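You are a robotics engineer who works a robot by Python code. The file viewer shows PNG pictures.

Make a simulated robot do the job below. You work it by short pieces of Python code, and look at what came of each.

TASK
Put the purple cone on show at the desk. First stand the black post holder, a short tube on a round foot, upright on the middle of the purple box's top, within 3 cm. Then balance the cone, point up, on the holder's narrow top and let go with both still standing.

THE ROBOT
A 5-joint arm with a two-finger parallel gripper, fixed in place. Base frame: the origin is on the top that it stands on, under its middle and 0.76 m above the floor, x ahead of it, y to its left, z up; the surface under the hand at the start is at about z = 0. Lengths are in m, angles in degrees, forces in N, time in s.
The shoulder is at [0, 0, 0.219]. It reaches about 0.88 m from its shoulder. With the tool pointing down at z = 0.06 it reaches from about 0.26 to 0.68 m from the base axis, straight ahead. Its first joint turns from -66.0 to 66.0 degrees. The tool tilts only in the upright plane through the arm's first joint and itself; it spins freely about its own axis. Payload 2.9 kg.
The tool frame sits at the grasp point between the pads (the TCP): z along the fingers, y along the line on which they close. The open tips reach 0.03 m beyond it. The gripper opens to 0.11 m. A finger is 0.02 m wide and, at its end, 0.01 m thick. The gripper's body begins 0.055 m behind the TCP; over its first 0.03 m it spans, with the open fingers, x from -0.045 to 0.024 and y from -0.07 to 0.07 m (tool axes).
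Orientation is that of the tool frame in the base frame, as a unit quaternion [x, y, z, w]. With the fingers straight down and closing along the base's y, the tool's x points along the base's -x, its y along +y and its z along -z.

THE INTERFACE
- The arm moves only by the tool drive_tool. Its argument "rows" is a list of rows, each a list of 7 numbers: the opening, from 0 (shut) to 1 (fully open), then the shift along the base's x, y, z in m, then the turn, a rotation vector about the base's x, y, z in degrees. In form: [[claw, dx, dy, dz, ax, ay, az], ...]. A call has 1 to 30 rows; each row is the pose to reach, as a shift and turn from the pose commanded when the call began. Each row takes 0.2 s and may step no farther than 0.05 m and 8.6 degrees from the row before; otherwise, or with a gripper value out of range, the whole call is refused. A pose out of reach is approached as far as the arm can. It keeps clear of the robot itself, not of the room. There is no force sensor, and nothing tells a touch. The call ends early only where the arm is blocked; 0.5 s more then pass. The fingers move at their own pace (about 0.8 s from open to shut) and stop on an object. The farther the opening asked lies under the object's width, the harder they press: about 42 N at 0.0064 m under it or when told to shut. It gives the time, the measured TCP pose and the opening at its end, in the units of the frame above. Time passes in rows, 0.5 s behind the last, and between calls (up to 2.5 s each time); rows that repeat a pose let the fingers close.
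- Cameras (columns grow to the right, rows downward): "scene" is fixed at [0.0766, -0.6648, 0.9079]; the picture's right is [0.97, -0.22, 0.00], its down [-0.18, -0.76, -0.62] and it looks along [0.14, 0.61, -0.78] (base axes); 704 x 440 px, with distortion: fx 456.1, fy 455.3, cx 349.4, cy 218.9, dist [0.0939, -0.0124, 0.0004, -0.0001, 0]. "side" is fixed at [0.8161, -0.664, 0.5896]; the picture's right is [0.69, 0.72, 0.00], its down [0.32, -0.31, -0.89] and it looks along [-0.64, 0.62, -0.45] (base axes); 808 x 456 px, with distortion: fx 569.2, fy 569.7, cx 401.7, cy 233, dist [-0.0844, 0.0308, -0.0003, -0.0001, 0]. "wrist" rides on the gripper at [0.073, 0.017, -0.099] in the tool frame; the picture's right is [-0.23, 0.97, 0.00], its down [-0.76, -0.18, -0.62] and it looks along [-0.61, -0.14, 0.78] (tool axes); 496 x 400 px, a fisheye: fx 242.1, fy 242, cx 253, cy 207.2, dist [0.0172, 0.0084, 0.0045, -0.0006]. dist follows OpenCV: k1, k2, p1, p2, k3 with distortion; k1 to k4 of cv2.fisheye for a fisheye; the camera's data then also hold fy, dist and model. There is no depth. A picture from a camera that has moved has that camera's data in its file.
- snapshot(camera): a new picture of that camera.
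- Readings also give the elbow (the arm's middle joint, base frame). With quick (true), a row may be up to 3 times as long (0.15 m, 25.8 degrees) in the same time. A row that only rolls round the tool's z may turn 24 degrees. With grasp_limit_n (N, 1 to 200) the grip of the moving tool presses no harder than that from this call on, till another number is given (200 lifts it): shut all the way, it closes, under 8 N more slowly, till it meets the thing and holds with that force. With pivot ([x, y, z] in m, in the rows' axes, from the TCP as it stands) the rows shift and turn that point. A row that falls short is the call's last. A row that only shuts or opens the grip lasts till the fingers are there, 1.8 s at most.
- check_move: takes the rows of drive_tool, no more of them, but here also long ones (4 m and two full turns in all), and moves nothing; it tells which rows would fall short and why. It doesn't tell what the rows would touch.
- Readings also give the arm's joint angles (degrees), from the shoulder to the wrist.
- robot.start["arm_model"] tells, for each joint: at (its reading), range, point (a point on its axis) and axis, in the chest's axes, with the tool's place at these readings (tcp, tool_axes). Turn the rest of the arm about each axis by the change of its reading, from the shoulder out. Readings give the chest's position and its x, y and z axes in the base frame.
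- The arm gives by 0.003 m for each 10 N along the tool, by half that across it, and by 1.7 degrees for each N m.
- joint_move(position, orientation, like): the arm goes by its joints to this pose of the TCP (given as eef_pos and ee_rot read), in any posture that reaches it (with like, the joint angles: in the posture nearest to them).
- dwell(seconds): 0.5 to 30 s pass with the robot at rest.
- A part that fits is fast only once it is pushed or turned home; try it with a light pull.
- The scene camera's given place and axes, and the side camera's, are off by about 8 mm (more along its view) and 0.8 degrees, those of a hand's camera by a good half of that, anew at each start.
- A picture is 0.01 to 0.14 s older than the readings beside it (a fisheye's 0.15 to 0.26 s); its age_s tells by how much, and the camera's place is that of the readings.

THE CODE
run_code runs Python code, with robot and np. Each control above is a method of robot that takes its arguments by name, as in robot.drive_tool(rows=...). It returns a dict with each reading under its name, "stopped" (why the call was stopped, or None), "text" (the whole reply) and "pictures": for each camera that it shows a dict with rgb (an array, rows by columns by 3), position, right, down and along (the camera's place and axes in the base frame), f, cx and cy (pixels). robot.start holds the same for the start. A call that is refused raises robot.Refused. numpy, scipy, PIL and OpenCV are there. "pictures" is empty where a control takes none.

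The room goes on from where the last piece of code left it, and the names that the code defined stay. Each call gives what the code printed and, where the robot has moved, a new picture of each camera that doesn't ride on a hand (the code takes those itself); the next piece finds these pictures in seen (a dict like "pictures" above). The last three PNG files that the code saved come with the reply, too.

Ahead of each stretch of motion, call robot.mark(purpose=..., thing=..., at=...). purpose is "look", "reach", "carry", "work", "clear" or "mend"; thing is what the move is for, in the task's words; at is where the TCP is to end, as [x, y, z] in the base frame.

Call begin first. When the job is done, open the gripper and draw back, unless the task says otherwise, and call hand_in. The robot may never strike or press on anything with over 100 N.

Request:
begin()

```text
The code runs in /workdir/runs/start0.
clock: 0.0
eef_pos: [0.3801, 0.1689, 0.3774]
ee_rot: [0.0, 1.0, 0.0, 0.0]
width: 0.1103
joint angles: [-23.8, 7.9, 0.0, 82.6, 0.0, 89.5, 23.8]
elbow: [0.0709, 0.0299, 0.5517]
chest position: [-0.0002, 0.0001, 0.2194]
chest axes: [[1.0, 0.0002, 0.0], [-0.0002, 1.0, 0.0], [0.0, 0.0, 1.0]]
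at 0 s; pictures: scene, side
```

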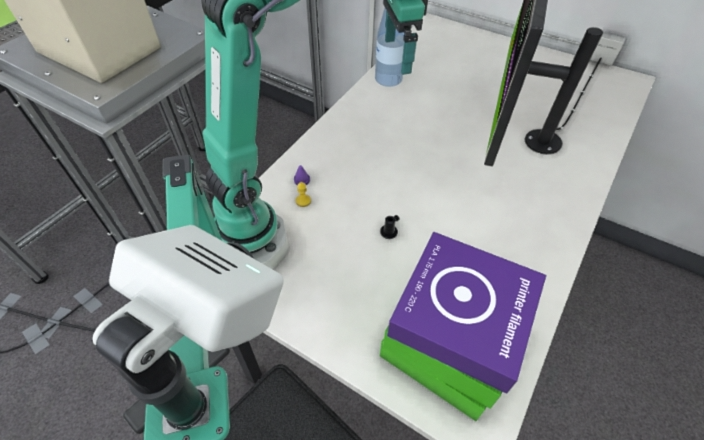

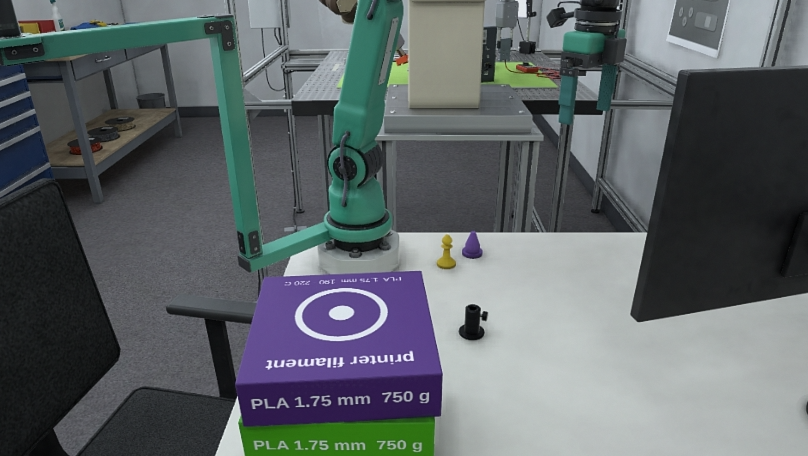

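```python
import cv2, json
from PIL import Image
st=robot.start
print({k:(v if k!='pictures' else list(v.keys())) for k,v in st.items()})
for n,p in st['pictures'].items():
    print(n,{k:v for k,v in p.items() if k!='rgb'})
def crop(p,x0,y0,x1,y1,s,name):
    im=Image.fromarray(p['rgb']).crop((x0,y0,x1,y1)).resize(((x1-x0)*s,(y1-y0)*s),Image.BICUBIC); im.save(name)
crop(st['pictures']['scene'],280,150,420,250,8,'a.png')
crop(st['pictures']['side'],410,220,520,350,8,'b.png')
w=robot.snapshot(camera='wrist')
print(w['text'])
Image.fromarray(w['pictures']['wrist']['rgb']).resize((992,800),Image.BICUBIC).save('c.png')
print({k:v for k,v in w['pictures']['wrist'].items() if k!='rgb'})
```

```text
{'stopped': None, 'text': 'clock: 0.0\neef_pos: [0.3801, 0.1689, 0.3774]\nee_rot: [0.0, 1.0, 0.0, 0.0]\nwidth: 0.1103\njoint angles: [-23.8, 7.9, 0.0, 82.6, 0.0, 89.5, 23.8]\nelbow: [0.0709, 0.0299, 0.5517]\nchest position: [-0.0002, 0.0001, 0.2194]\nchest axes: [[1.0, 0.0002, 0.0], [-0.0002, 1.0, 0.0], [0.0, 0.0, 1.0]]', 'clock': 0.0, 'eef_pos': [0.3801, 0.1689, 0.3774], 'ee_rot': [0.0, 1.0, 0.0, 0.0], 'width': 0.1103, 'joint angles': [-23.8, 7.9, 0.0, 82.6, 0.0, 89.5, 23.8], 'elbow': [0.0709, 0.0299, 0.5517], 'chest position': [-0.0002, 0.0001, 0.2194], 'chest axes': [[1.0, 0.0002, 0.0], [-0.0002, 1.0, 0.0], [0.0, 0.0, 1.0]], 'pictures': ['scene', 'wrist', 'side'], 'arm_model': {'at': [-23.83, 7.86, 0.0, 82.62, 0.0, 89.5, 23.8], 'range': [[-64.0, 64.0], [-84.0, 118.0], [0.0, 0.0], [2.0, 147.0], [0.0, 0.0], [-107.0, 124.0], [-172.0, 172.0]], 'point': [[0.0, 0.0, -0.119], [0.0, 0.0, 0.0], [0.0128, 0.0056, 0.1011], [0.0689, 0.0304, 0.3328], [0.1687, 0.0745, 0.361], [0.3801, 0.1679, 0.3591], [0.3802, 0.1679, 0.2931]], 'axis': [[0.0, 0.0, -1.0], [-0.404, 0.9148, 0.0], [0.0, 0.0, 0.0],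 [-0.404, 0.9148, 0.0], [0.0, 0.0, 0.0], [-0.404, 0.9148, 0.0], [0.0003, 0.0001, -1.0]], 'slides': [False, False, False, False, False, False, False], 'tcp': [0.3802, 0.1679, 0.1581], 'tool_axes': [[-1.0, -0.0005, -0.0003], [-0.0005, 1.0, 0.0001], [0.0003, 0.0001, -1.0]]}}
scene {'position': array([ 0.0766, -0.6648,  0.9079]), 'right': array([ 0.9745, -0.2243,  0.    ]), 'down': array([-0.1757, -0.7635, -0.6214]), 'along': array([ 0.1394,  0.6056, -0.7835]), 'f': 456.1, 'cx': 349.4, 'cy': 218.9, 'fy': 455.3, 'dist': array([ 0.0939, -0.0124,  0.0004, -0.0001,  0.    ]), 'model': 'radial', 'age_s': 0.079}
wrist {'position': array([0.3074, 0.1859, 0.4761]), 'right': array([2.280e-01, 9.737e-01, 8.000e-04]), 'down': array([ 0.7612, -0.1788,  0.6234]), 'along': array([ 0.6071, -0.1415, -0.7819]), 'f': 242.1, 'cx': 253.0, 'cy': 207.2, 'fy': 242.0, 'dist': array([ 0.0172,  0.0084,  0.0045, -0.0006]), 'model': 'fisheye', 'age_s': 0.207}
side {'position': array([ 0.8161, -0.664 ,  0.5896]), 'right': array([0.6949, 0.7191, 0.    ]), 'down': array([ 0.324 , -0.3131, -0.8927]), 'along': array([-0.6419,  0.6204, -0.4506]), 'f': 569.2, 'cx': 401.7, 'cy': 233.0, 'fy': 569.7, 'dist': array([-0.0844,  0.0308, -0.0003, -0.0001,  0.    ]), 'model': 'radial', 'age_s': 0.09}
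taken
{'position': array([0.3074, 0.1859, 0.4761]), 'right': array([2.280e-01, 9.737e-01, 8.000e-04]), 'down': array([ 0.7612, -0.1788,  0.6234]), 'along': array([ 0.6071, -0.1415, -0.7819]), 'f': 242.1, 'cx': 253.0, 'cy': 207.2, 'fy': 242.0, 'dist': array([ 0.0172,  0.0084,  0.0045, -0.0006]), 'model': 'fisheye', 'age_s': 0.207}
at 0 s; pictures: a.png, b.png, c.png
```

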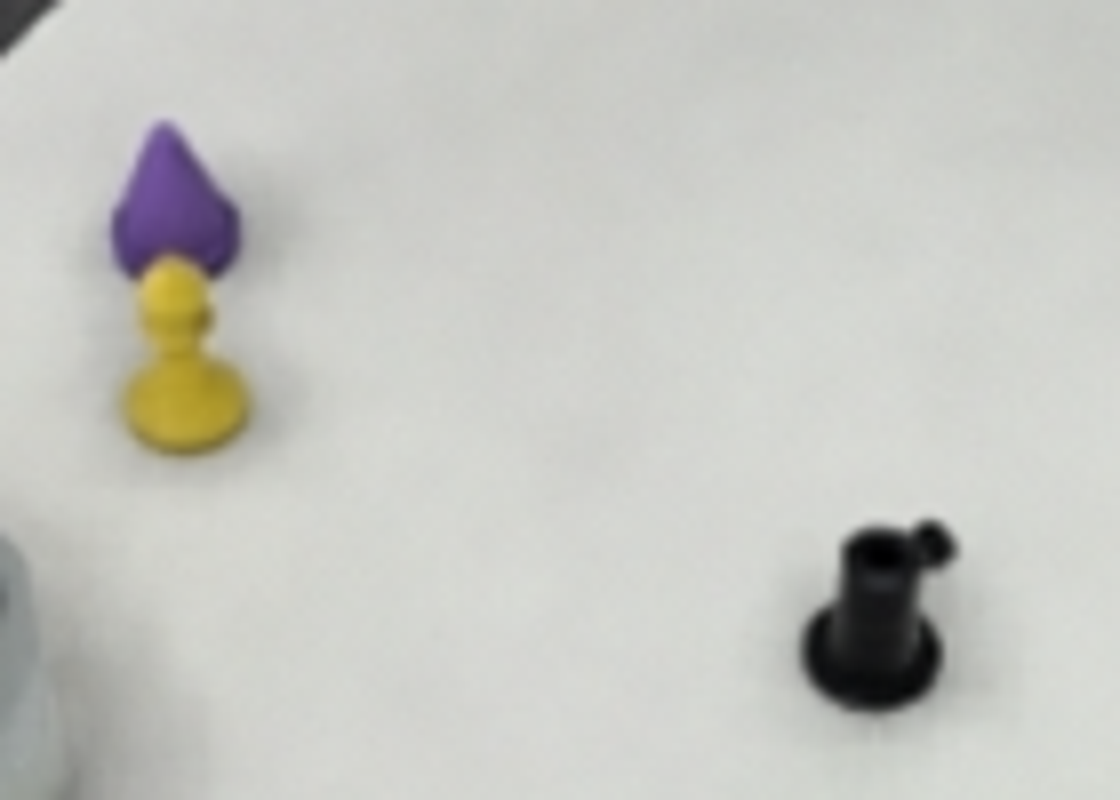

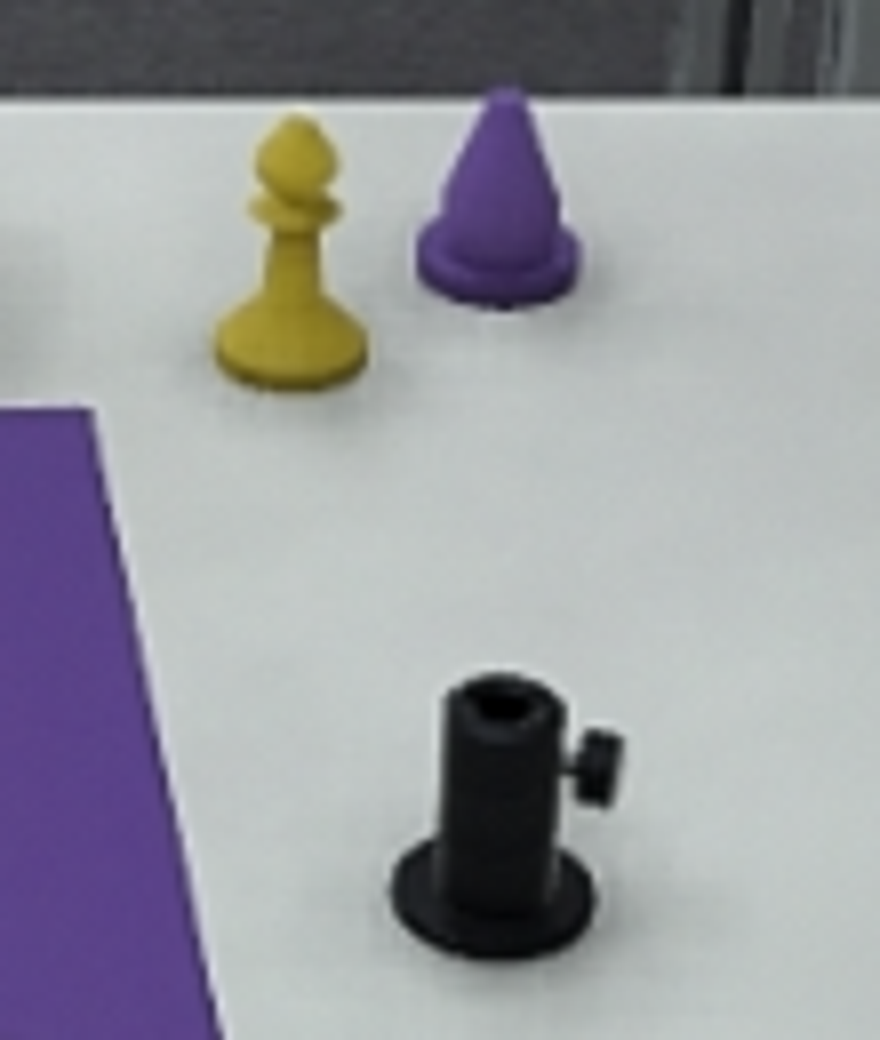

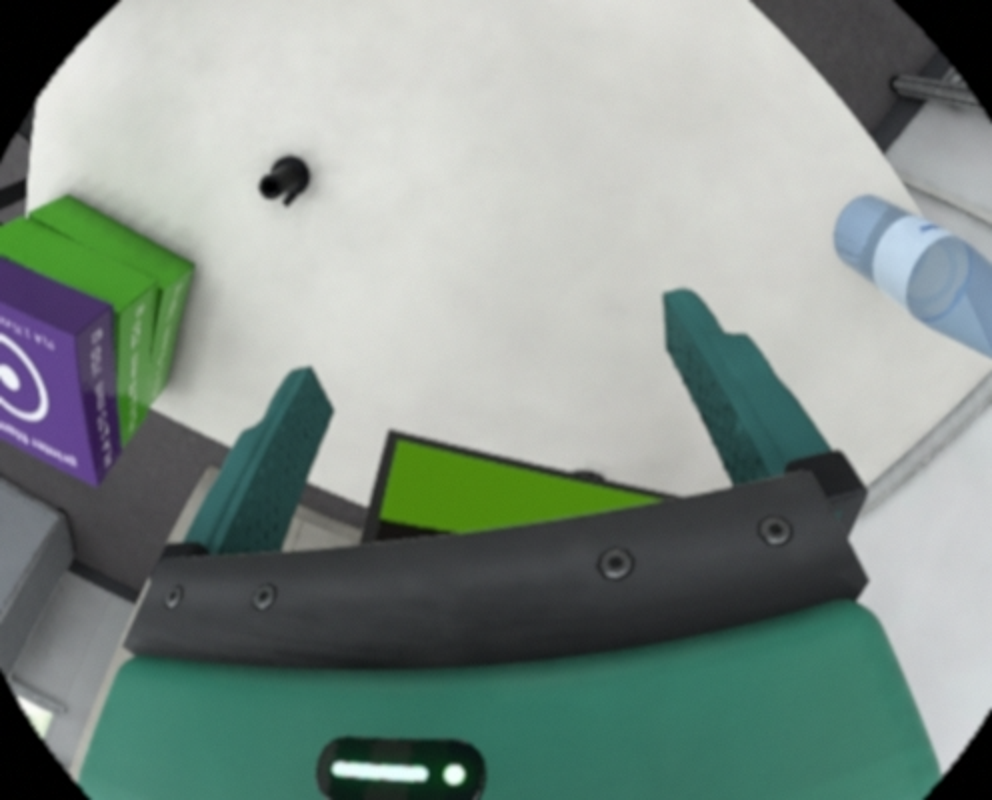

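```python
from scipy.spatial.transform import Rotation as R
from scipy.optimize import least_squares
def Kof(p): return np.array([[p['f'],0,p['cx']],[0,p['fy'],p['cy']],[0,0,1.]])
def Rof(p):
    M=np.array([p['right'],p['down'],p['along']],float)
    u,s,vt=np.linalg.svd(M); return u@vt
def ray(p,uv):
    pt=np.array(uv,float).reshape(1,1,2)
    if p['model']=='fisheye': n=cv2.fisheye.undistortPoints(pt,Kof(p),np.array(p['dist'],float))
    else: n=cv2.undistortPoints(pt,Kof(p),np.array(p['dist'],float))
    d=Rof(p).T@np.array([n[0,0,0],n[0,0,1],1]); return np.array(p['position'],float),d/np.linalg.norm(d)
def proj(p,X):
    X=np.atleast_2d(np.array(X,float)); c=(X-p['position'])@Rof(p).T
    if p['model']=='fisheye':
        r=np.hypot(c[:,0],c[:,1]); th=np.arctan2(r,c[:,2]); k=p['dist']
        td=th*(1+k[0]*th**2+k[1]*th**4+k[2]*th**6+k[3]*th**8)
        s=td/np.maximum(r,1e-12)
        return np.c_[p['f']*c[:,0]*s+p['cx'],p['fy']*c[:,1]*s+p['cy']]
    uv,_=cv2.projectPoints(c.reshape(-1,1,3),np.zeros(3),np.zeros(3),Kof(p),np.array(p['dist'],float)); return uv.reshape(-1,2)
def onz(p,uv,z):
    o,d=ray(p,uv); return o+d*(z-o[2])/d[2]
def tri(obs):
    A=np.zeros((3,3));b=np.zeros(3);rs=[]
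    for p,uv in obs:
        o,d=ray(p,uv);M=np.eye(3)-np.outer(d,d);A+=M;b+=M@o;rs.append((o,M))
    X=np.linalg.solve(A,b); return X.round(4),[round(float(np.linalg.norm(M@(X-o))),4) for o,M in rs]
S0=st['pictures']['scene'];D0=st['pictures']['side'];W0=w['pictures']['wrist']
def c2(x0,y0,s,u,v): return (x0+u/s-.5,y0+v/s-.5)
sc=lambda u,v:c2(280,150,8,u,v); sd=lambda u,v:c2(410,220,8,u,v); ww=lambda u,v:c2(0,0,2,u,v)
print('holder top',tri([(S0,sc(881,553)),(D0,sd(503,706))]),tri([(S0,sc(881,553)),(D0,sd(503,706)),(W0,ww(270,186))]))
print('holder foot',tri([(S0,sc(872,652)),(D0,sd(494,892))]),onz(S0,sc(872,652),0.002),onz(D0,sd(494,892),0.002),onz(W0,ww(290,175),.002))
print('knob',tri([(S0,sc(933,543)),(D0,sd(600,768))]))
print('cone tip',tri([(S0,sc(165,125)),(D0,sd(507,92))]))
print('cone base',tri([(S0,sc(176,232)),(D0,sd(499,260))]),onz(S0,sc(176,232),0.004),onz(D0,sd(499,260),0.004))
print('pawn tip',tri([(S0,sc(173,262)),(D0,sd(298,118))]))
print('pawn base',tri([(S0,sc(186,405)),(D0,sd(291,348))]))
print('box centre',tri([(S0,(462.5,294)),(D0,(341.5,313))]),tri([(S0,(462.5,294)),(D0,(341.5,313)),(W0,ww(8,378))]))
crop(S0,370,220,560,430,5,'a.png');crop(D0,220,255,460,456,5,'b.png');crop(W0,0,60,180,260,6,'c.png')
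```

```text
holder top (array([ 0.3242, -0.0208,  0.0452]), [0.0016, 0.0016]) (array([ 0.3265, -0.0321,  0.0562]), [0.0066, 0.0061, 0.005])
holder foot (array([ 0.3248, -0.0209, -0.0035]), [0.0009, 0.0009]) [ 0.32369765 -0.02374835  0.002     ] [ 0.32957653 -0.02805999  0.002     ] [ 0.32683086 -0.0408608   0.002     ]
knob (array([ 0.344 , -0.0122,  0.0346]), [0.0011, 0.0011])
cone tip (array([0.1421, 0.2016, 0.0487]), [0.0031, 0.0031])
cone base (array([ 0.1417,  0.203 , -0.0033]), [0.0028, 0.0028]) [0.14210694 0.19977351 0.004     ] [0.15138335 0.1876925  0.004     ]
pawn tip (array([0.1339, 0.1262, 0.0641]), [0.0026, 0.0026])
pawn base (array([ 0.1327,  0.1278, -0.0053]), [0.002, 0.002])
box centre (array([ 0.3584, -0.3225,  0.1959]), [0.0, 0.0]) (array([ 0.3588, -0.327 ,  0.2034]), [0.0034, 0.0056, 0.0051])
at 0 s; pictures: a.png, b.png, c.png
```

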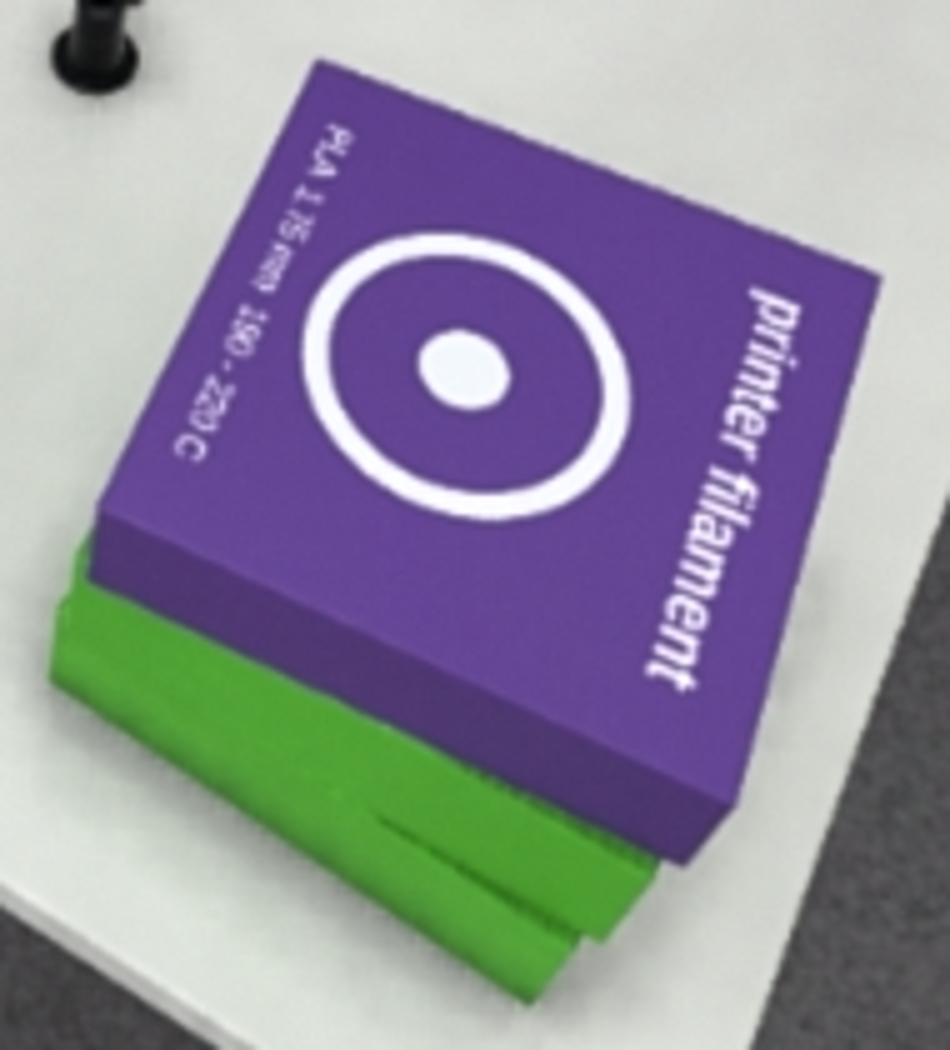

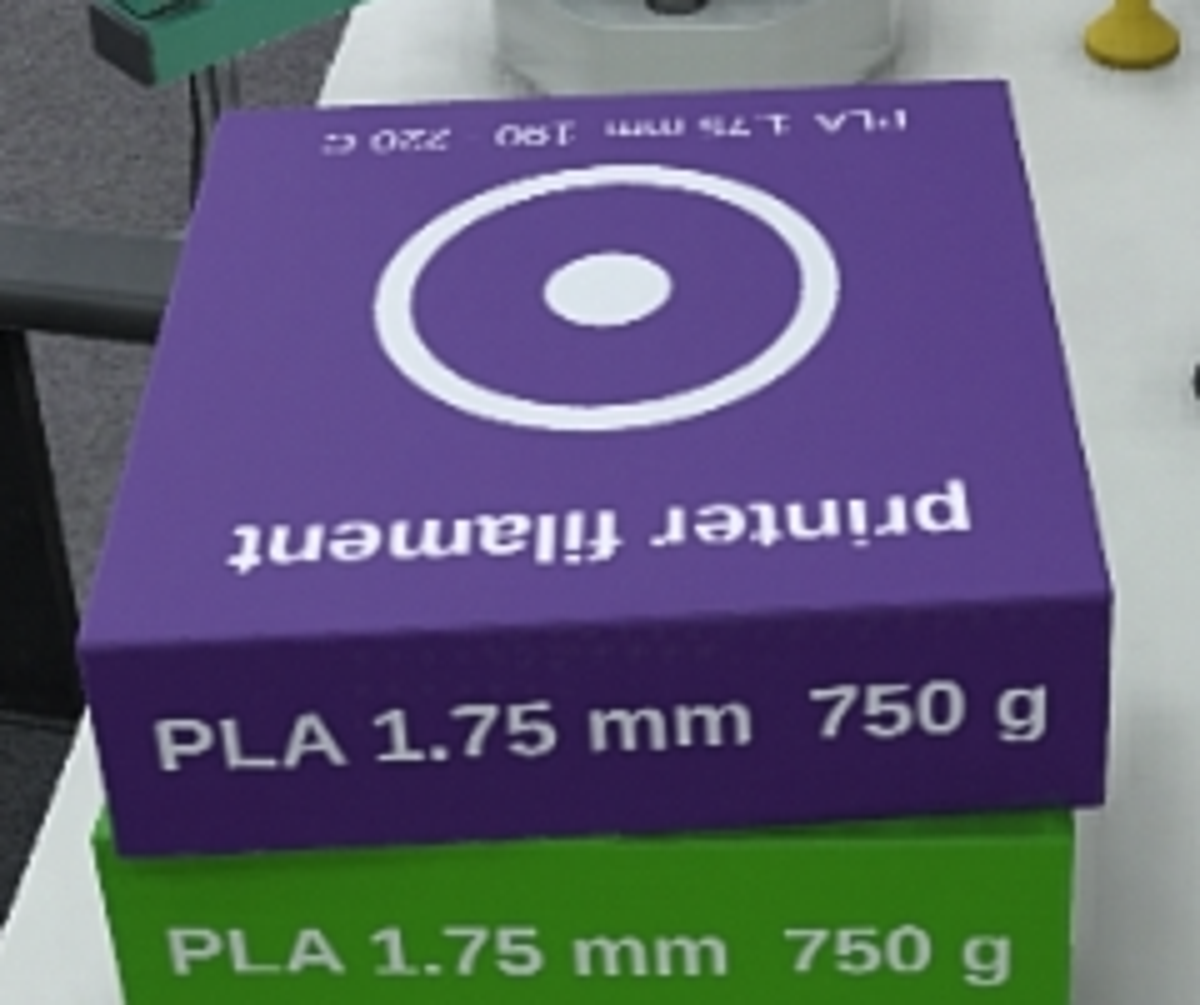

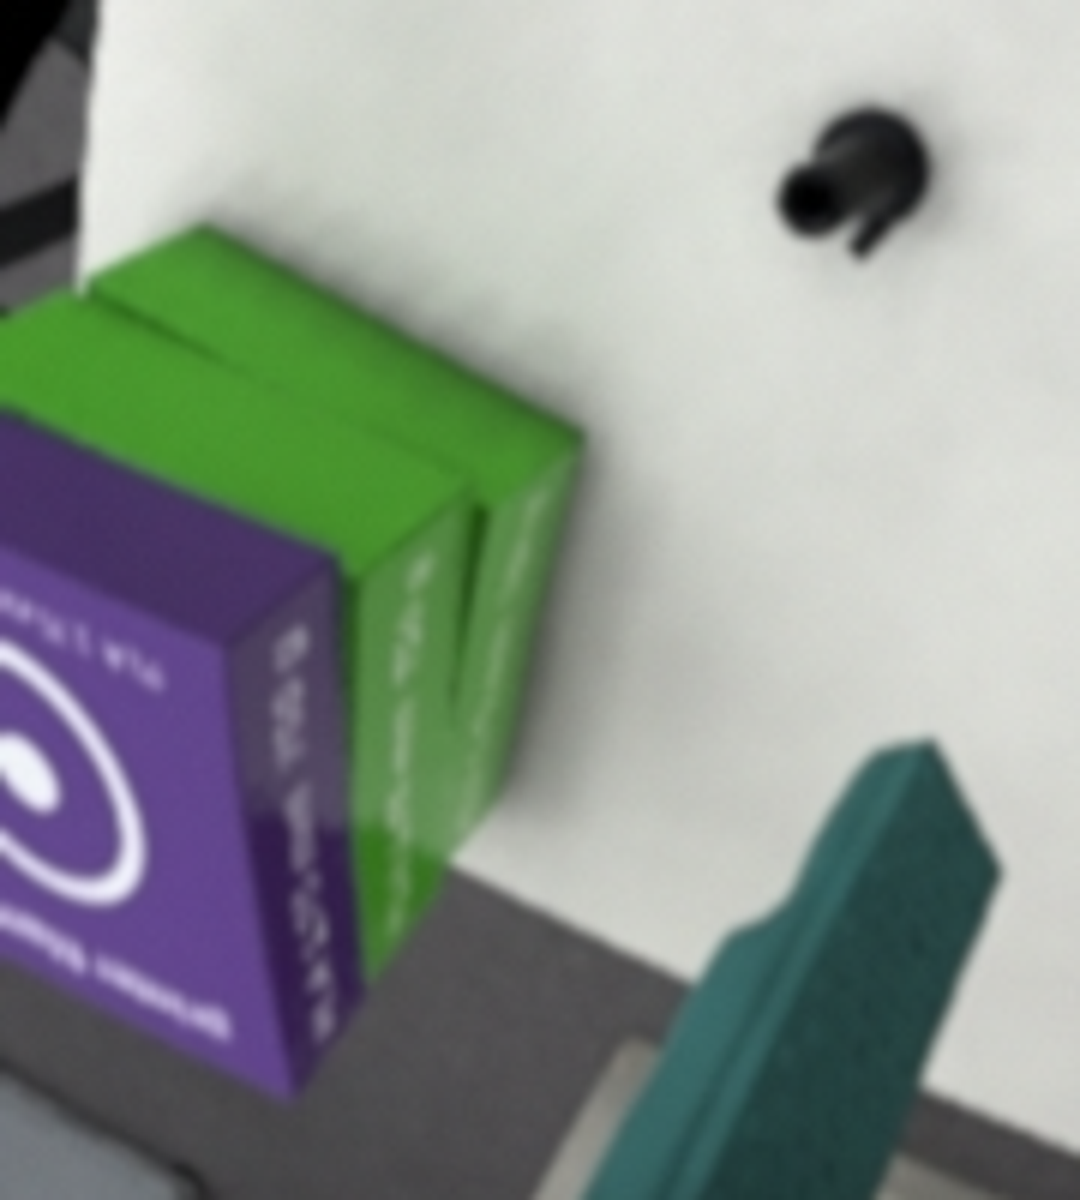

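```python
def mark_crop(p,x0,y0,x1,y1,s,name,pts=None,gamma=1.0,ret=False):
    rgb=p['rgb']
    if gamma!=1: rgb=(255*(rgb/255.)**gamma).astype(np.uint8)
    im=np.array(Image.fromarray(rgb).crop((x0,y0,x1,y1)).resize(((x1-x0)*s,(y1-y0)*s),Image.BICUBIC))
    if pts is not None:
        for u,v in proj(p,pts):
            cv2.circle(im,(int(round((u-x0+.5)*s)),int(round((v-y0+.5)*s))),2,(255,0,0),-1)
    if ret: return im
    Image.fromarray(im).save(name)
def finger_pts(pos,q,wd):
    Rt=R.from_quat(q).as_matrix()
    P=[[sx*.01,sy*(wd/2+t),.03] for sx in(-1,1) for sy in(-1,1) for t in (0,.01)]
    return np.array(pos)+np.array(P)@Rt.T
F0=finger_pts(st['eef_pos'],st['ee_rot'],st['width'])
mark_crop(S0,370,0,440,90,12,'a.png',F0)
mark_crop(D0,540,40,640,140,10,'b.png',F0)
mark_crop(W0,100,120,400,260,5,'c.png',F0)
p0=np.array(st['eef_pos'])
for tilt in (0,3,5,7,10):
    az=54.6
    Rg=R.from_euler('z',az,degrees=True)*R.from_euler('y',tilt,degrees=True)
    tgt=np.array([0.142,0.2,0.032])
    print(tilt,robot.check_move(rows=[[1,*(tgt-p0+[0,0,.1]),*Rg.as_rotvec(degrees=True)],[1,*(tgt-p0),*Rg.as_rotvec(degrees=True)]])['text'])
```

```text
0 would fall short: row 2 (row 2: joint 3 at its end (1 is at the shoulder); short by 0.037 m and 0.0 degrees; no clear posture reaches the last pose from here; it does with the tool turned by [-12.0, 9.0, 0.0] degrees about the base axes)
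3 every row is in reach
5 every row is in reach
7 every row is in reach
10 every row is in reach
at 0 s; pictures: scene, side, a.png, b.png, c.png
```

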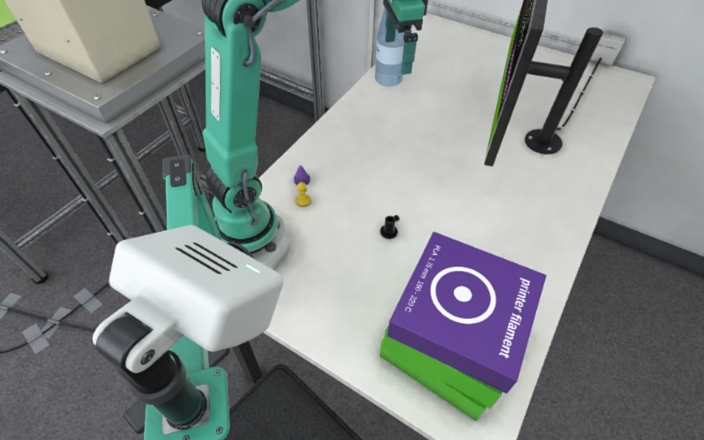

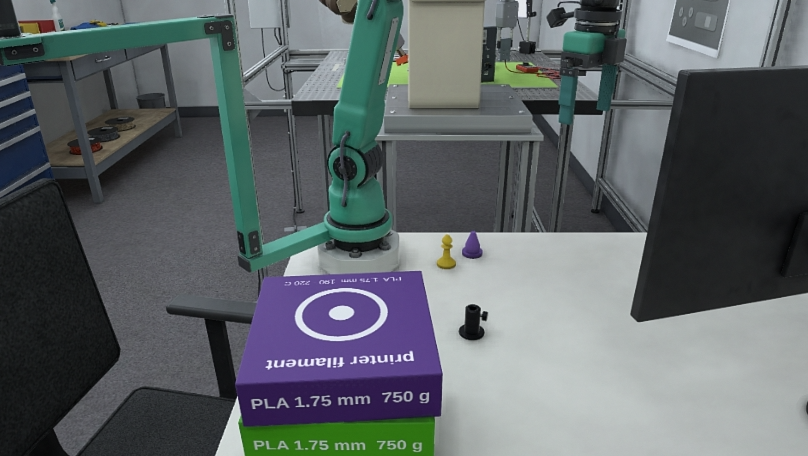

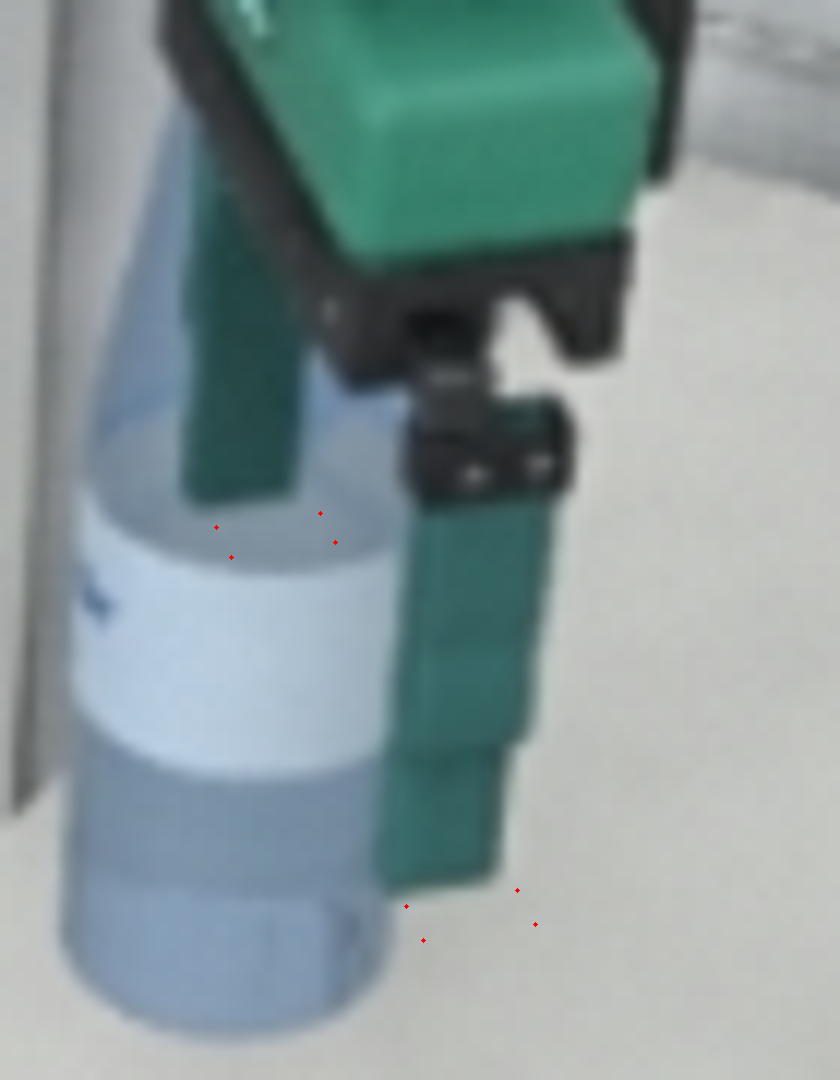

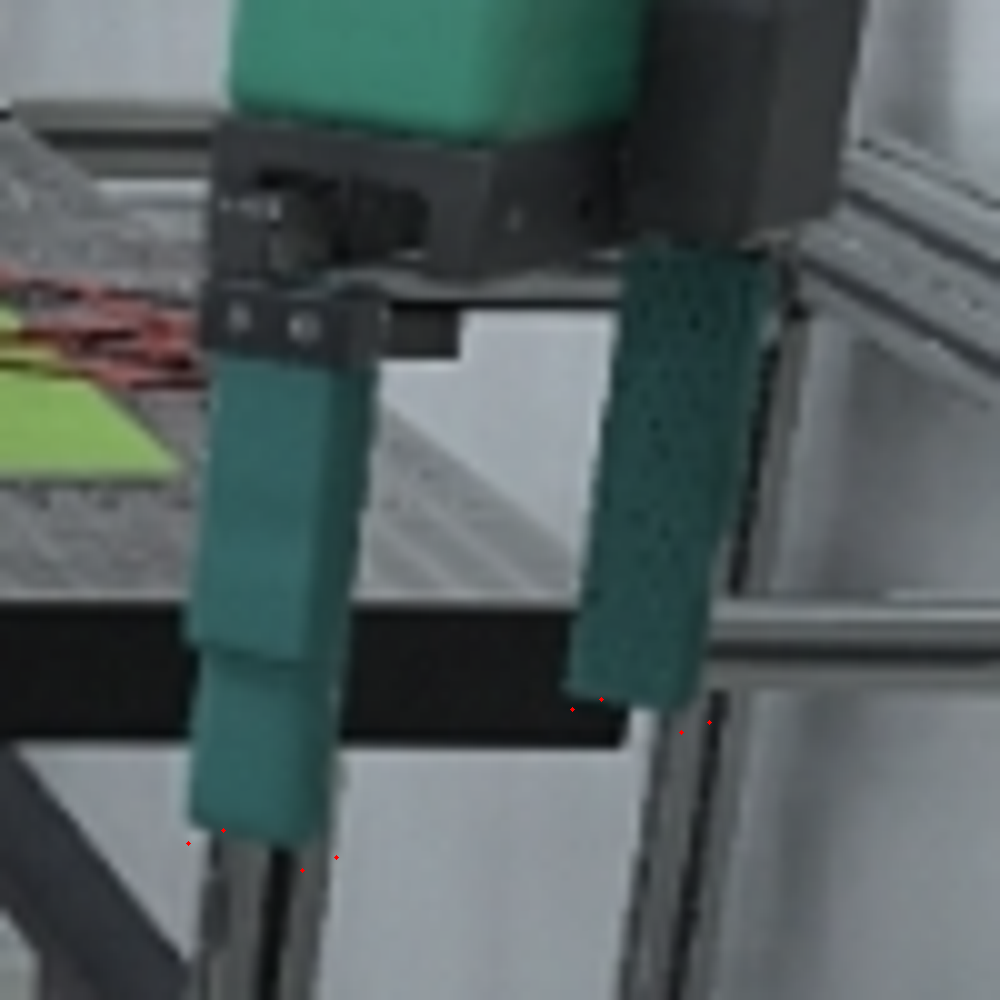

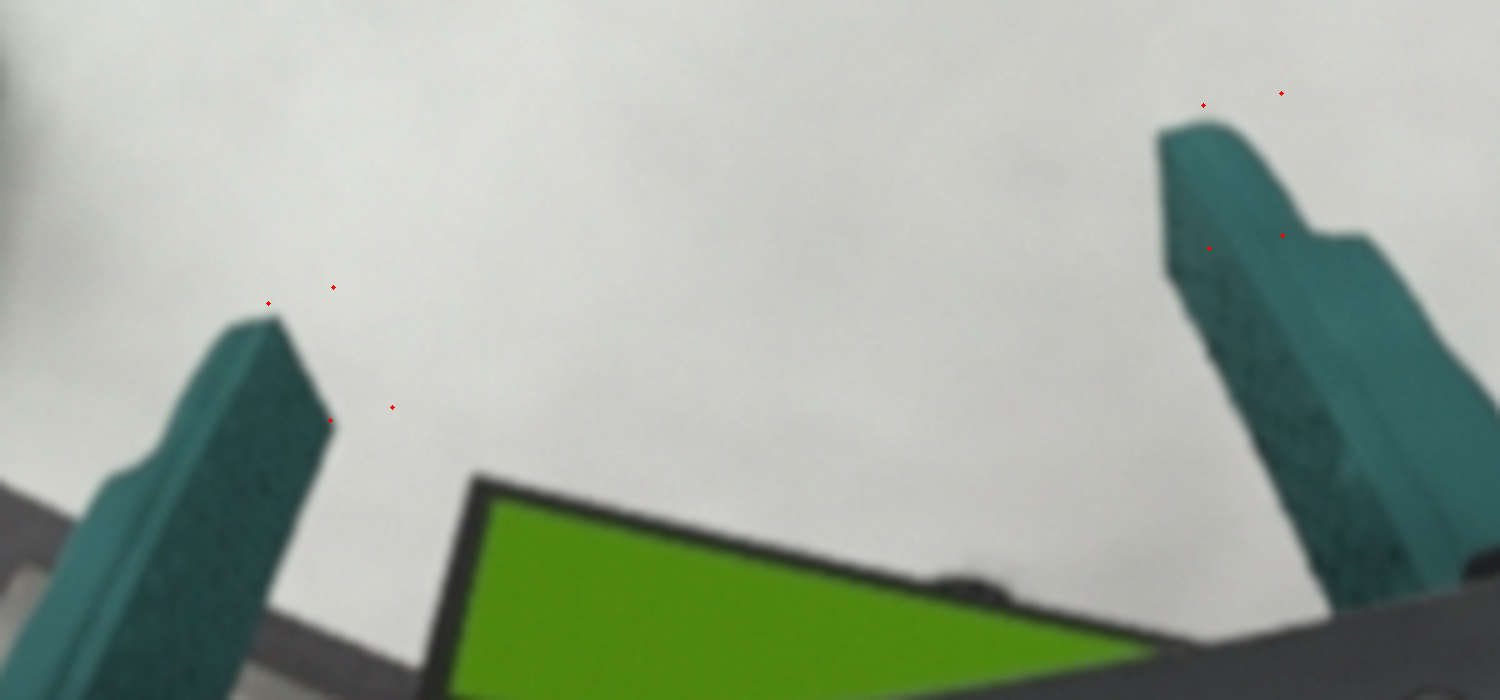

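```python
# bundle adjustment
def pose_of(r): return (np.array(r['eef_pos'],float),R.from_quat(r['ee_rot']).as_matrix(),r['width'])
P0=pose_of(st)
Wt_pos=P0[1].T@(W0['position']-P0[0]); Wt_R=Rof(W0)@P0[1]   # rows: cam axes in tool
def cam(name,par,pose=None,img=None):
    base={'scene':S0,'side':D0,'wrist':W0}[name]
    d=par[name]; p=dict(base)
    if img is not None: p['rgb']=img['rgb']
    dR=R.from_rotvec(d[3:]).as_matrix()
    if name=='wrist':
        pos=pose[0]+pose[1]@(Wt_pos+d[:3]); M=dR@Wt_R@pose[1].T
    else:
        pos=base['position']+d[:3]; M=dR@Rof(base)
    p['position']=pos;p['right'],p['down'],p['along']=M
    return p
OBS=[] # (cam, pose, pointname or ('tool',pose,fn), uv, sigma)
def fp(pose,sx,sy,t): return ('tool',pose,sx,sy,t)
c=lambda u,v:c2(100,120,5,u,v)
for (sx,sy),uv in {(1,-1):(278,317),(-1,-1):(335,427),(1,1):(1159,133),(-1,1):(1167,272)}.items(): OBS.append(('wrist',P0,fp(P0,sx,sy,0),c(*uv),0.6))
c=lambda u,v:c2(540,40,10,u,v)
for (sx,sy,t),uv in {(1,1,0):(563,692),(-1,1,0):(672,712),(1,-1,.009):(190,824),(-1,-1,.009):(303,850)}.items(): OBS.append(('side',None,fp(P0,sx,sy,t),c(*uv),0.7))
c=lambda u,v:c2(370,0,12,u,v)
for (sx,sy,t),uv in {(1,1,0):(187,505),(-1,1,0):(296,494),(1,-1,.009):(385,893),(-1,-1,.009):(497,878)}.items(): OBS.append(('scene',None,fp(P0,sx,sy,t),c(*uv),0.7))
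c=lambda u,v:c2(370,220,5,u,v)
for k,uv in dict(A=(319,59),B=(882,277),C=(735,803),D=(100,510),dot=(464,370),Cb=(685,867),Db=(88,582)).items(): OBS.append(('scene',None,k,c(*uv),0.5))
c=lambda u,v:c2(220,255,5,u,v)
for k,uv in dict(A=(1006,80),B=(1112,592),C=(81,648),D=(221,113),dot=(608,289),Cb=(118,860),Bb=(1104,805)).items(): OBS.append(('side',None,k,c(*uv),0.5))
c=lambda u,v:c2(0,60,6,u,v)
for k,uv in dict(A=(226,648),B=(290,1103),dot=(28,776),htop=(812,200),hfoot=(873,165),Bb=(368,992),G=(585,433)).items(): OBS.append(('wrist',P0,k,c(*uv),0.7))
for k,uv in dict(htop=(881,553),hfoot=(872,652),ctip=(165,125),cbase=(176,232),ptip=(173,260),pbase=(186,405),knob=(933,543)).items(): OBS.append(('scene',None,k,sc(*uv),0.5))
for k,uv in dict(htop=(503,706),hfoot=(494,892),ctip=(507,94),cbase=(499,260),ptip=(298,118),pbase=(291,348),knob=(600,768)).items(): OBS.append(('side',None,k,sd(*uv),0.5))
PT0=dict(A=[.33,-.19,.2],B=[.49,-.3,.2],C=[.38,-.46,.2],D=[.22,-.35,.2],dot=[.358,-.32,.2],Cb=[.38,-.46,.135],Db=[.22,-.35,.135],Bb=[.49,-.3,.135],G=[.35,-.19,0],
 htop=[.325,-.025,.05],hfoot=[.325,-.025,.002],ctip=[.142,.2,.05],cbase=[.142,.2,.004],ptip=[.133,.127,.07],pbase=[.133,.127,.003],knob=[.344,-.012,.04])
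def cons(X):
    r=[]
    for k in 'BCD': r.append((X[k][2]-X['A'][2])/.0003)
    r.append((X['dot'][2]-X['A'][2])/.0003)
    r+=list((X['A']+X['C']-X['B']-X['D'])[:2]/.0005)
    r.append(np.dot(X['B']-X['A'],X['D']-X['A'])/.2/.0005)
    for a in 'BCD': r+=list((X[a+'b']-X[a])[:2]/.0005)
    r+=[(X['Bb'][2]-X['Cb'][2])/.0005,(X['Db'][2]-X['Cb'][2])/.0005]
    for a,b in(('htop','hfoot'),('ctip','cbase'),('ptip','pbase')): r+=list((X[a]-X[b])[:2]/.0003)
    r+=[(X['hfoot'][2]-.002)/.001,(X['cbase'][2]-.004)/.0015,(X['pbase'][2]-.003)/.0015,X['G'][2]/.001]
    return r
EXTRA=[]
def solve(verbose=True):
    keys=list(PT0)
    def unpack(x):
        par=dict(scene=x[0:6],side=x[6:12],wrist=x[12:18],tip=x[18],fw=x[19])
        return par,{k:x[20+3*i:23+3*i] for i,k in enumerate(keys)}
    def res(x,parts=False):
        par,X=unpack(x);r=[];out=[]
        for cn,pose,pt,uv,sg in OBS:
            if isinstance(pt,tuple):
                _,ps,sx,sy,t=pt; Y=ps[0]+ps[1]@np.array([sx*par['fw'],sy*(ps[2]/2+t),par['tip']])
            else: Y=X[pt]
            e=proj(cam(cn,par,pose),Y)[0]-uv; r+=list(e/sg); out.append((cn,pt if isinstance(pt,str) else pt[2:],e.round(1)))
        if parts: return out
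        for n,s,a in(('scene',.006,.6),('side',.006,.6),('wrist',.004,.4)):
            r+=list(par[n][:3]/s)+list(par[n][3:]/np.radians(a))
        r+=[(par['tip']-.03)/.0015,(par['fw']-.01)/.0005]
        r+=cons(X)
        for f in EXTRA: r+=list(f(X))
        return np.array(r)
    x0=np.r_[np.zeros(18),.03,.01,np.concatenate([PT0[k] for k in keys])]
    s=least_squares(res,x0,x_scale=.001,loss='soft_l1',f_scale=2)
    par,X=unpack(s.x); sd_=np.sqrt(np.diag(np.linalg.inv(s.jac.T@s.jac))); _,SX=unpack(sd_)
    if verbose:
        print('cost',s.cost)
        for n in('scene','side','wrist'): print(n,par[n][:3].round(4),np.degrees(par[n][3:]).round(2))
        print('tip',par['tip'],par['fw'])
        for k in keys: print(k,X[k].round(4),SX[k].round(4))
        print([o for o in res(s.x,True) if np.abs(o[2]).max()>=1.0])
    return par,X
PAR,X=solve()
print('box mid',(X['A']+X['B']+X['C']+X['D'])/4,np.linalg.norm(X['A']-X['B']),np.linalg.norm(X['A']-X['D']))
k=X['knob']-X['htop'];print('knob az',np.degrees(np.arctan2(k[1],k[0])),k)
```

```text
cost 12.815321851354469
scene [ 0.0026  0.0039 -0.0023] [ 0.4  -0.35 -0.  ]
side [-0.0002 -0.0048 -0.0043] [-0.32 -0.14 -0.44]
wrist [-0.0001  0.0065  0.0034] [ 0.03 -0.22  0.26]
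tip 0.028989297395651654 0.009537965089267067
A [ 0.3584 -0.1895  0.1993] [0.0013 0.0016 0.0013]
B [ 0.5185 -0.3237  0.1993] [0.0016 0.0021 0.0014]
C [ 0.3844 -0.4837  0.1992] [0.002  0.0023 0.0014]
D [ 0.2242 -0.3496  0.1992] [0.0018 0.002  0.0014]
dot [ 0.3613 -0.3282  0.1994] [0.0016 0.002  0.0014]
Cb [ 0.3844 -0.4839  0.1407] [0.0021 0.0023 0.0015]
Db [ 0.2242 -0.3497  0.1407] [0.0018 0.0021 0.0016]
Bb [ 0.5183 -0.3237  0.1406] [0.0016 0.0021 0.0015]
G [ 0.3787 -0.1914  0.    ] [0.0023 0.0031 0.001 ]
htop [ 0.3292 -0.0319  0.0504] [0.0012 0.0014 0.0013]
hfoot [ 0.3292 -0.0319  0.0022] [0.0013 0.0014 0.0009]
ctip [0.1502 0.188  0.0537] [0.0016 0.0022 0.0015]
cbase [0.1502 0.188  0.0038] [0.0016 0.0022 0.0012]
ptip [0.1414 0.1138 0.0698] [0.0016 0.0021 0.0015]
pbase [0.1414 0.1138 0.0026] [0.0016 0.0021 0.0012]
knob [ 0.3486 -0.0234  0.0399] [0.0015 0.002  0.0017]
[('wrist', 'dot', array([-0.1, -1.1]))]
box mid [ 0.37136135 -0.33664082  0.19924321] 0.20891727518832137 0.2089160722535906
knob az 23.640758908732813 [ 0.01938079  0.00848368 -0.01053127]
at 0 s; pictures: none, as the robot has not moved
```

```python
from scipy.interpolate import CubicSpline, PchipInterpolator
R0=R.from_quat([0,1,0,0])
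def ori(p,tilt,yaw):
    az=np.degrees(np.arctan2(p[1],p[0]))
    return R.from_euler('z',az,degrees=True)*R.from_euler('y',tilt,degrees=True)*R.from_euler('z',yaw-az,degrees=True)*R0
CMD=np.array([*st['eef_pos'],0,0,1.0])  # x y z tilt yaw claw
def plan(wps,step=.04,astep=7.,nmin=3,ease=True):
    W=np.vstack([CMD]+[np.array(v,float) for v in wps])
    d=np.maximum(np.linalg.norm(np.diff(W[:,:3],axis=0),axis=1)/step,np.linalg.norm(np.diff(W[:,3:5],axis=0),axis=1)/astep)
    d=np.maximum(d,1e-3); t=np.r_[0,np.cumsum(d)]
    f=PchipInterpolator(t,W) if len(W)>2 else (lambda s:W[0]+np.outer(np.atleast_1d(s)/t[-1],W[1]-W[0]))
    tt=np.linspace(0,t[-1],400);Q=f(tt)
    ds=np.maximum(np.linalg.norm(np.diff(Q[:,:3],axis=0),axis=1)/step,np.linalg.norm(np.diff(Q[:,3:5],axis=0),axis=1)/astep)+1e-9
    s=np.r_[0,np.cumsum(ds)];L=s[-1]
    n=max(nmin,int(np.ceil(L+(2.5 if ease else 0))))
    k=np.arange(n)+.5
    v=np.minimum(1,np.minimum(k/2.5,(n-k)/2.5)) if ease else np.ones(n)
    u=np.cumsum(v)/v.sum()*L
    return f(np.interp(u,s,tt))
def torows(Q):
    Rc=ori(CMD[:3],CMD[3],CMD[4])
    return [[float(np.clip(q[5],0,1)),*map(float,q[:3]-CMD[:3]),*map(float,(ori(q[:3],q[3],q[4])*Rc.inv()).as_rotvec(degrees=True))] for q in Q]
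def run(Q,**kw):
    global CMD,last
    last=robot.drive_tool(rows=torows(Q),**kw); CMD=np.array(Q[-1],float)
    print(last['text']); print('cmd',CMD.round(4),'stopped',last['stopped']); return last
def snap(n): return robot.snapshot(camera=n)['pictures'][n]
h=X['htop'].copy()
Q=plan([[h[0]+.004,h[1]+.02,.18,0,21,.65],[h[0],h[1],.11,0,23.6,.6]])
print(Q.round(3)); print(robot.check_move(rows=torows(Q))['text'])
robot.mark(purpose='reach',thing='black post holder',at=[float(h[0]),float(h[1]),.042])
r1=run(Q); P1=pose_of(r1)
W1=snap('wrist');S1=snap('scene');D1=snap('side')
def circ(cn,r,z=None,n=24):
    a=np.linspace(0,2*np.pi,n,endpoint=False); return np.c_[cn[0]+r*np.cos(a),cn[1]+r*np.sin(a),np.full(n,cn[2] if z is None else z)]
pts=np.vstack([circ(h,.0125),circ(h,.022,.002),[X['knob']],finger_pts(r1['eef_pos'],r1['ee_rot'],r1['width'])])
mark_crop(cam('wrist',PAR,P1,W1),130,50,350,230,6,'a.png',pts,gamma=.7)
mark_crop(cam('side',PAR,None,D1),430,220,530,350,8,'b.png',pts,gamma=.7)
mark_crop(cam('scene',PAR,None,S1),350,150,440,250,10,'c.png',pts,gamma=.7)
```

```text
[[ 3.7800e-01  1.6300e-01  3.7400e-01  0.0000e+00  6.9800e-01  9.8900e-01]
 [ 3.7300e-01  1.4500e-01  3.6300e-01  0.0000e+00  2.7590e+00  9.5600e-01]
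 [ 3.6600e-01  1.1500e-01  3.4200e-01  0.0000e+00  6.0690e+00  9.0200e-01]
 [ 3.5800e-01  8.8000e-02  3.2000e-01  0.0000e+00  9.2040e+00  8.5100e-01]
 [ 3.5100e-01  6.2000e-02  2.9400e-01  0.0000e+00  1.2136e+01  8.0300e-01]
 [ 3.4500e-01  3.9000e-02  2.6700e-01  0.0000e+00  1.4841e+01  7.5800e-01]
 [ 3.4000e-01  1.8000e-02  2.3800e-01  0.0000e+00  1.7294e+01  7.1600e-01]
 [ 3.3600e-01  0.0000e+00  2.0600e-01  0.0000e+00  1.9474e+01  6.7800e-01]
 [ 3.3300e-01 -1.5000e-02  1.7300e-01  0.0000e+00  2.1351e+01  6.4300e-01]
 [ 3.3000e-01 -2.6000e-02  1.3800e-01  0.0000e+00  2.2750e+01  6.1700e-01]
 [ 3.2900e-01 -3.0000e-02  1.1700e-01  0.0000e+00  2.3405e+01  6.0400e-01]
 [ 3.2900e-01 -3.2000e-02  1.1000e-01  0.0000e+00  2.3600e+01  6.0000e-01]]
every row is in reach
clock: 3.0
eef_pos: [0.3294, -0.0322, 0.1108]
ee_rot: [-0.207, 0.978, 0.0, -0.002]
width: 0.0662
joint angles: [5.6, 9.6, 0.0, 129.3, 0.0, 41.1, -29.4]
elbow: [0.0853, -0.0088, 0.5489]
joints allow a turn about the tool's z of: [200.0, -140.0]
chest position: [-0.0002, 0.0001, 0.2194]
chest axes: [[1.0, 0.0, 0.0], [0.0, 1.0, 0.0], [0.0, 0.0, 1.0]]
cmd [ 0.3292 -0.0319  0.11    0.     23.6     0.6   ] stopped None
at 3 s; pictures: scene, side, a.png, b.png, c.png
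```

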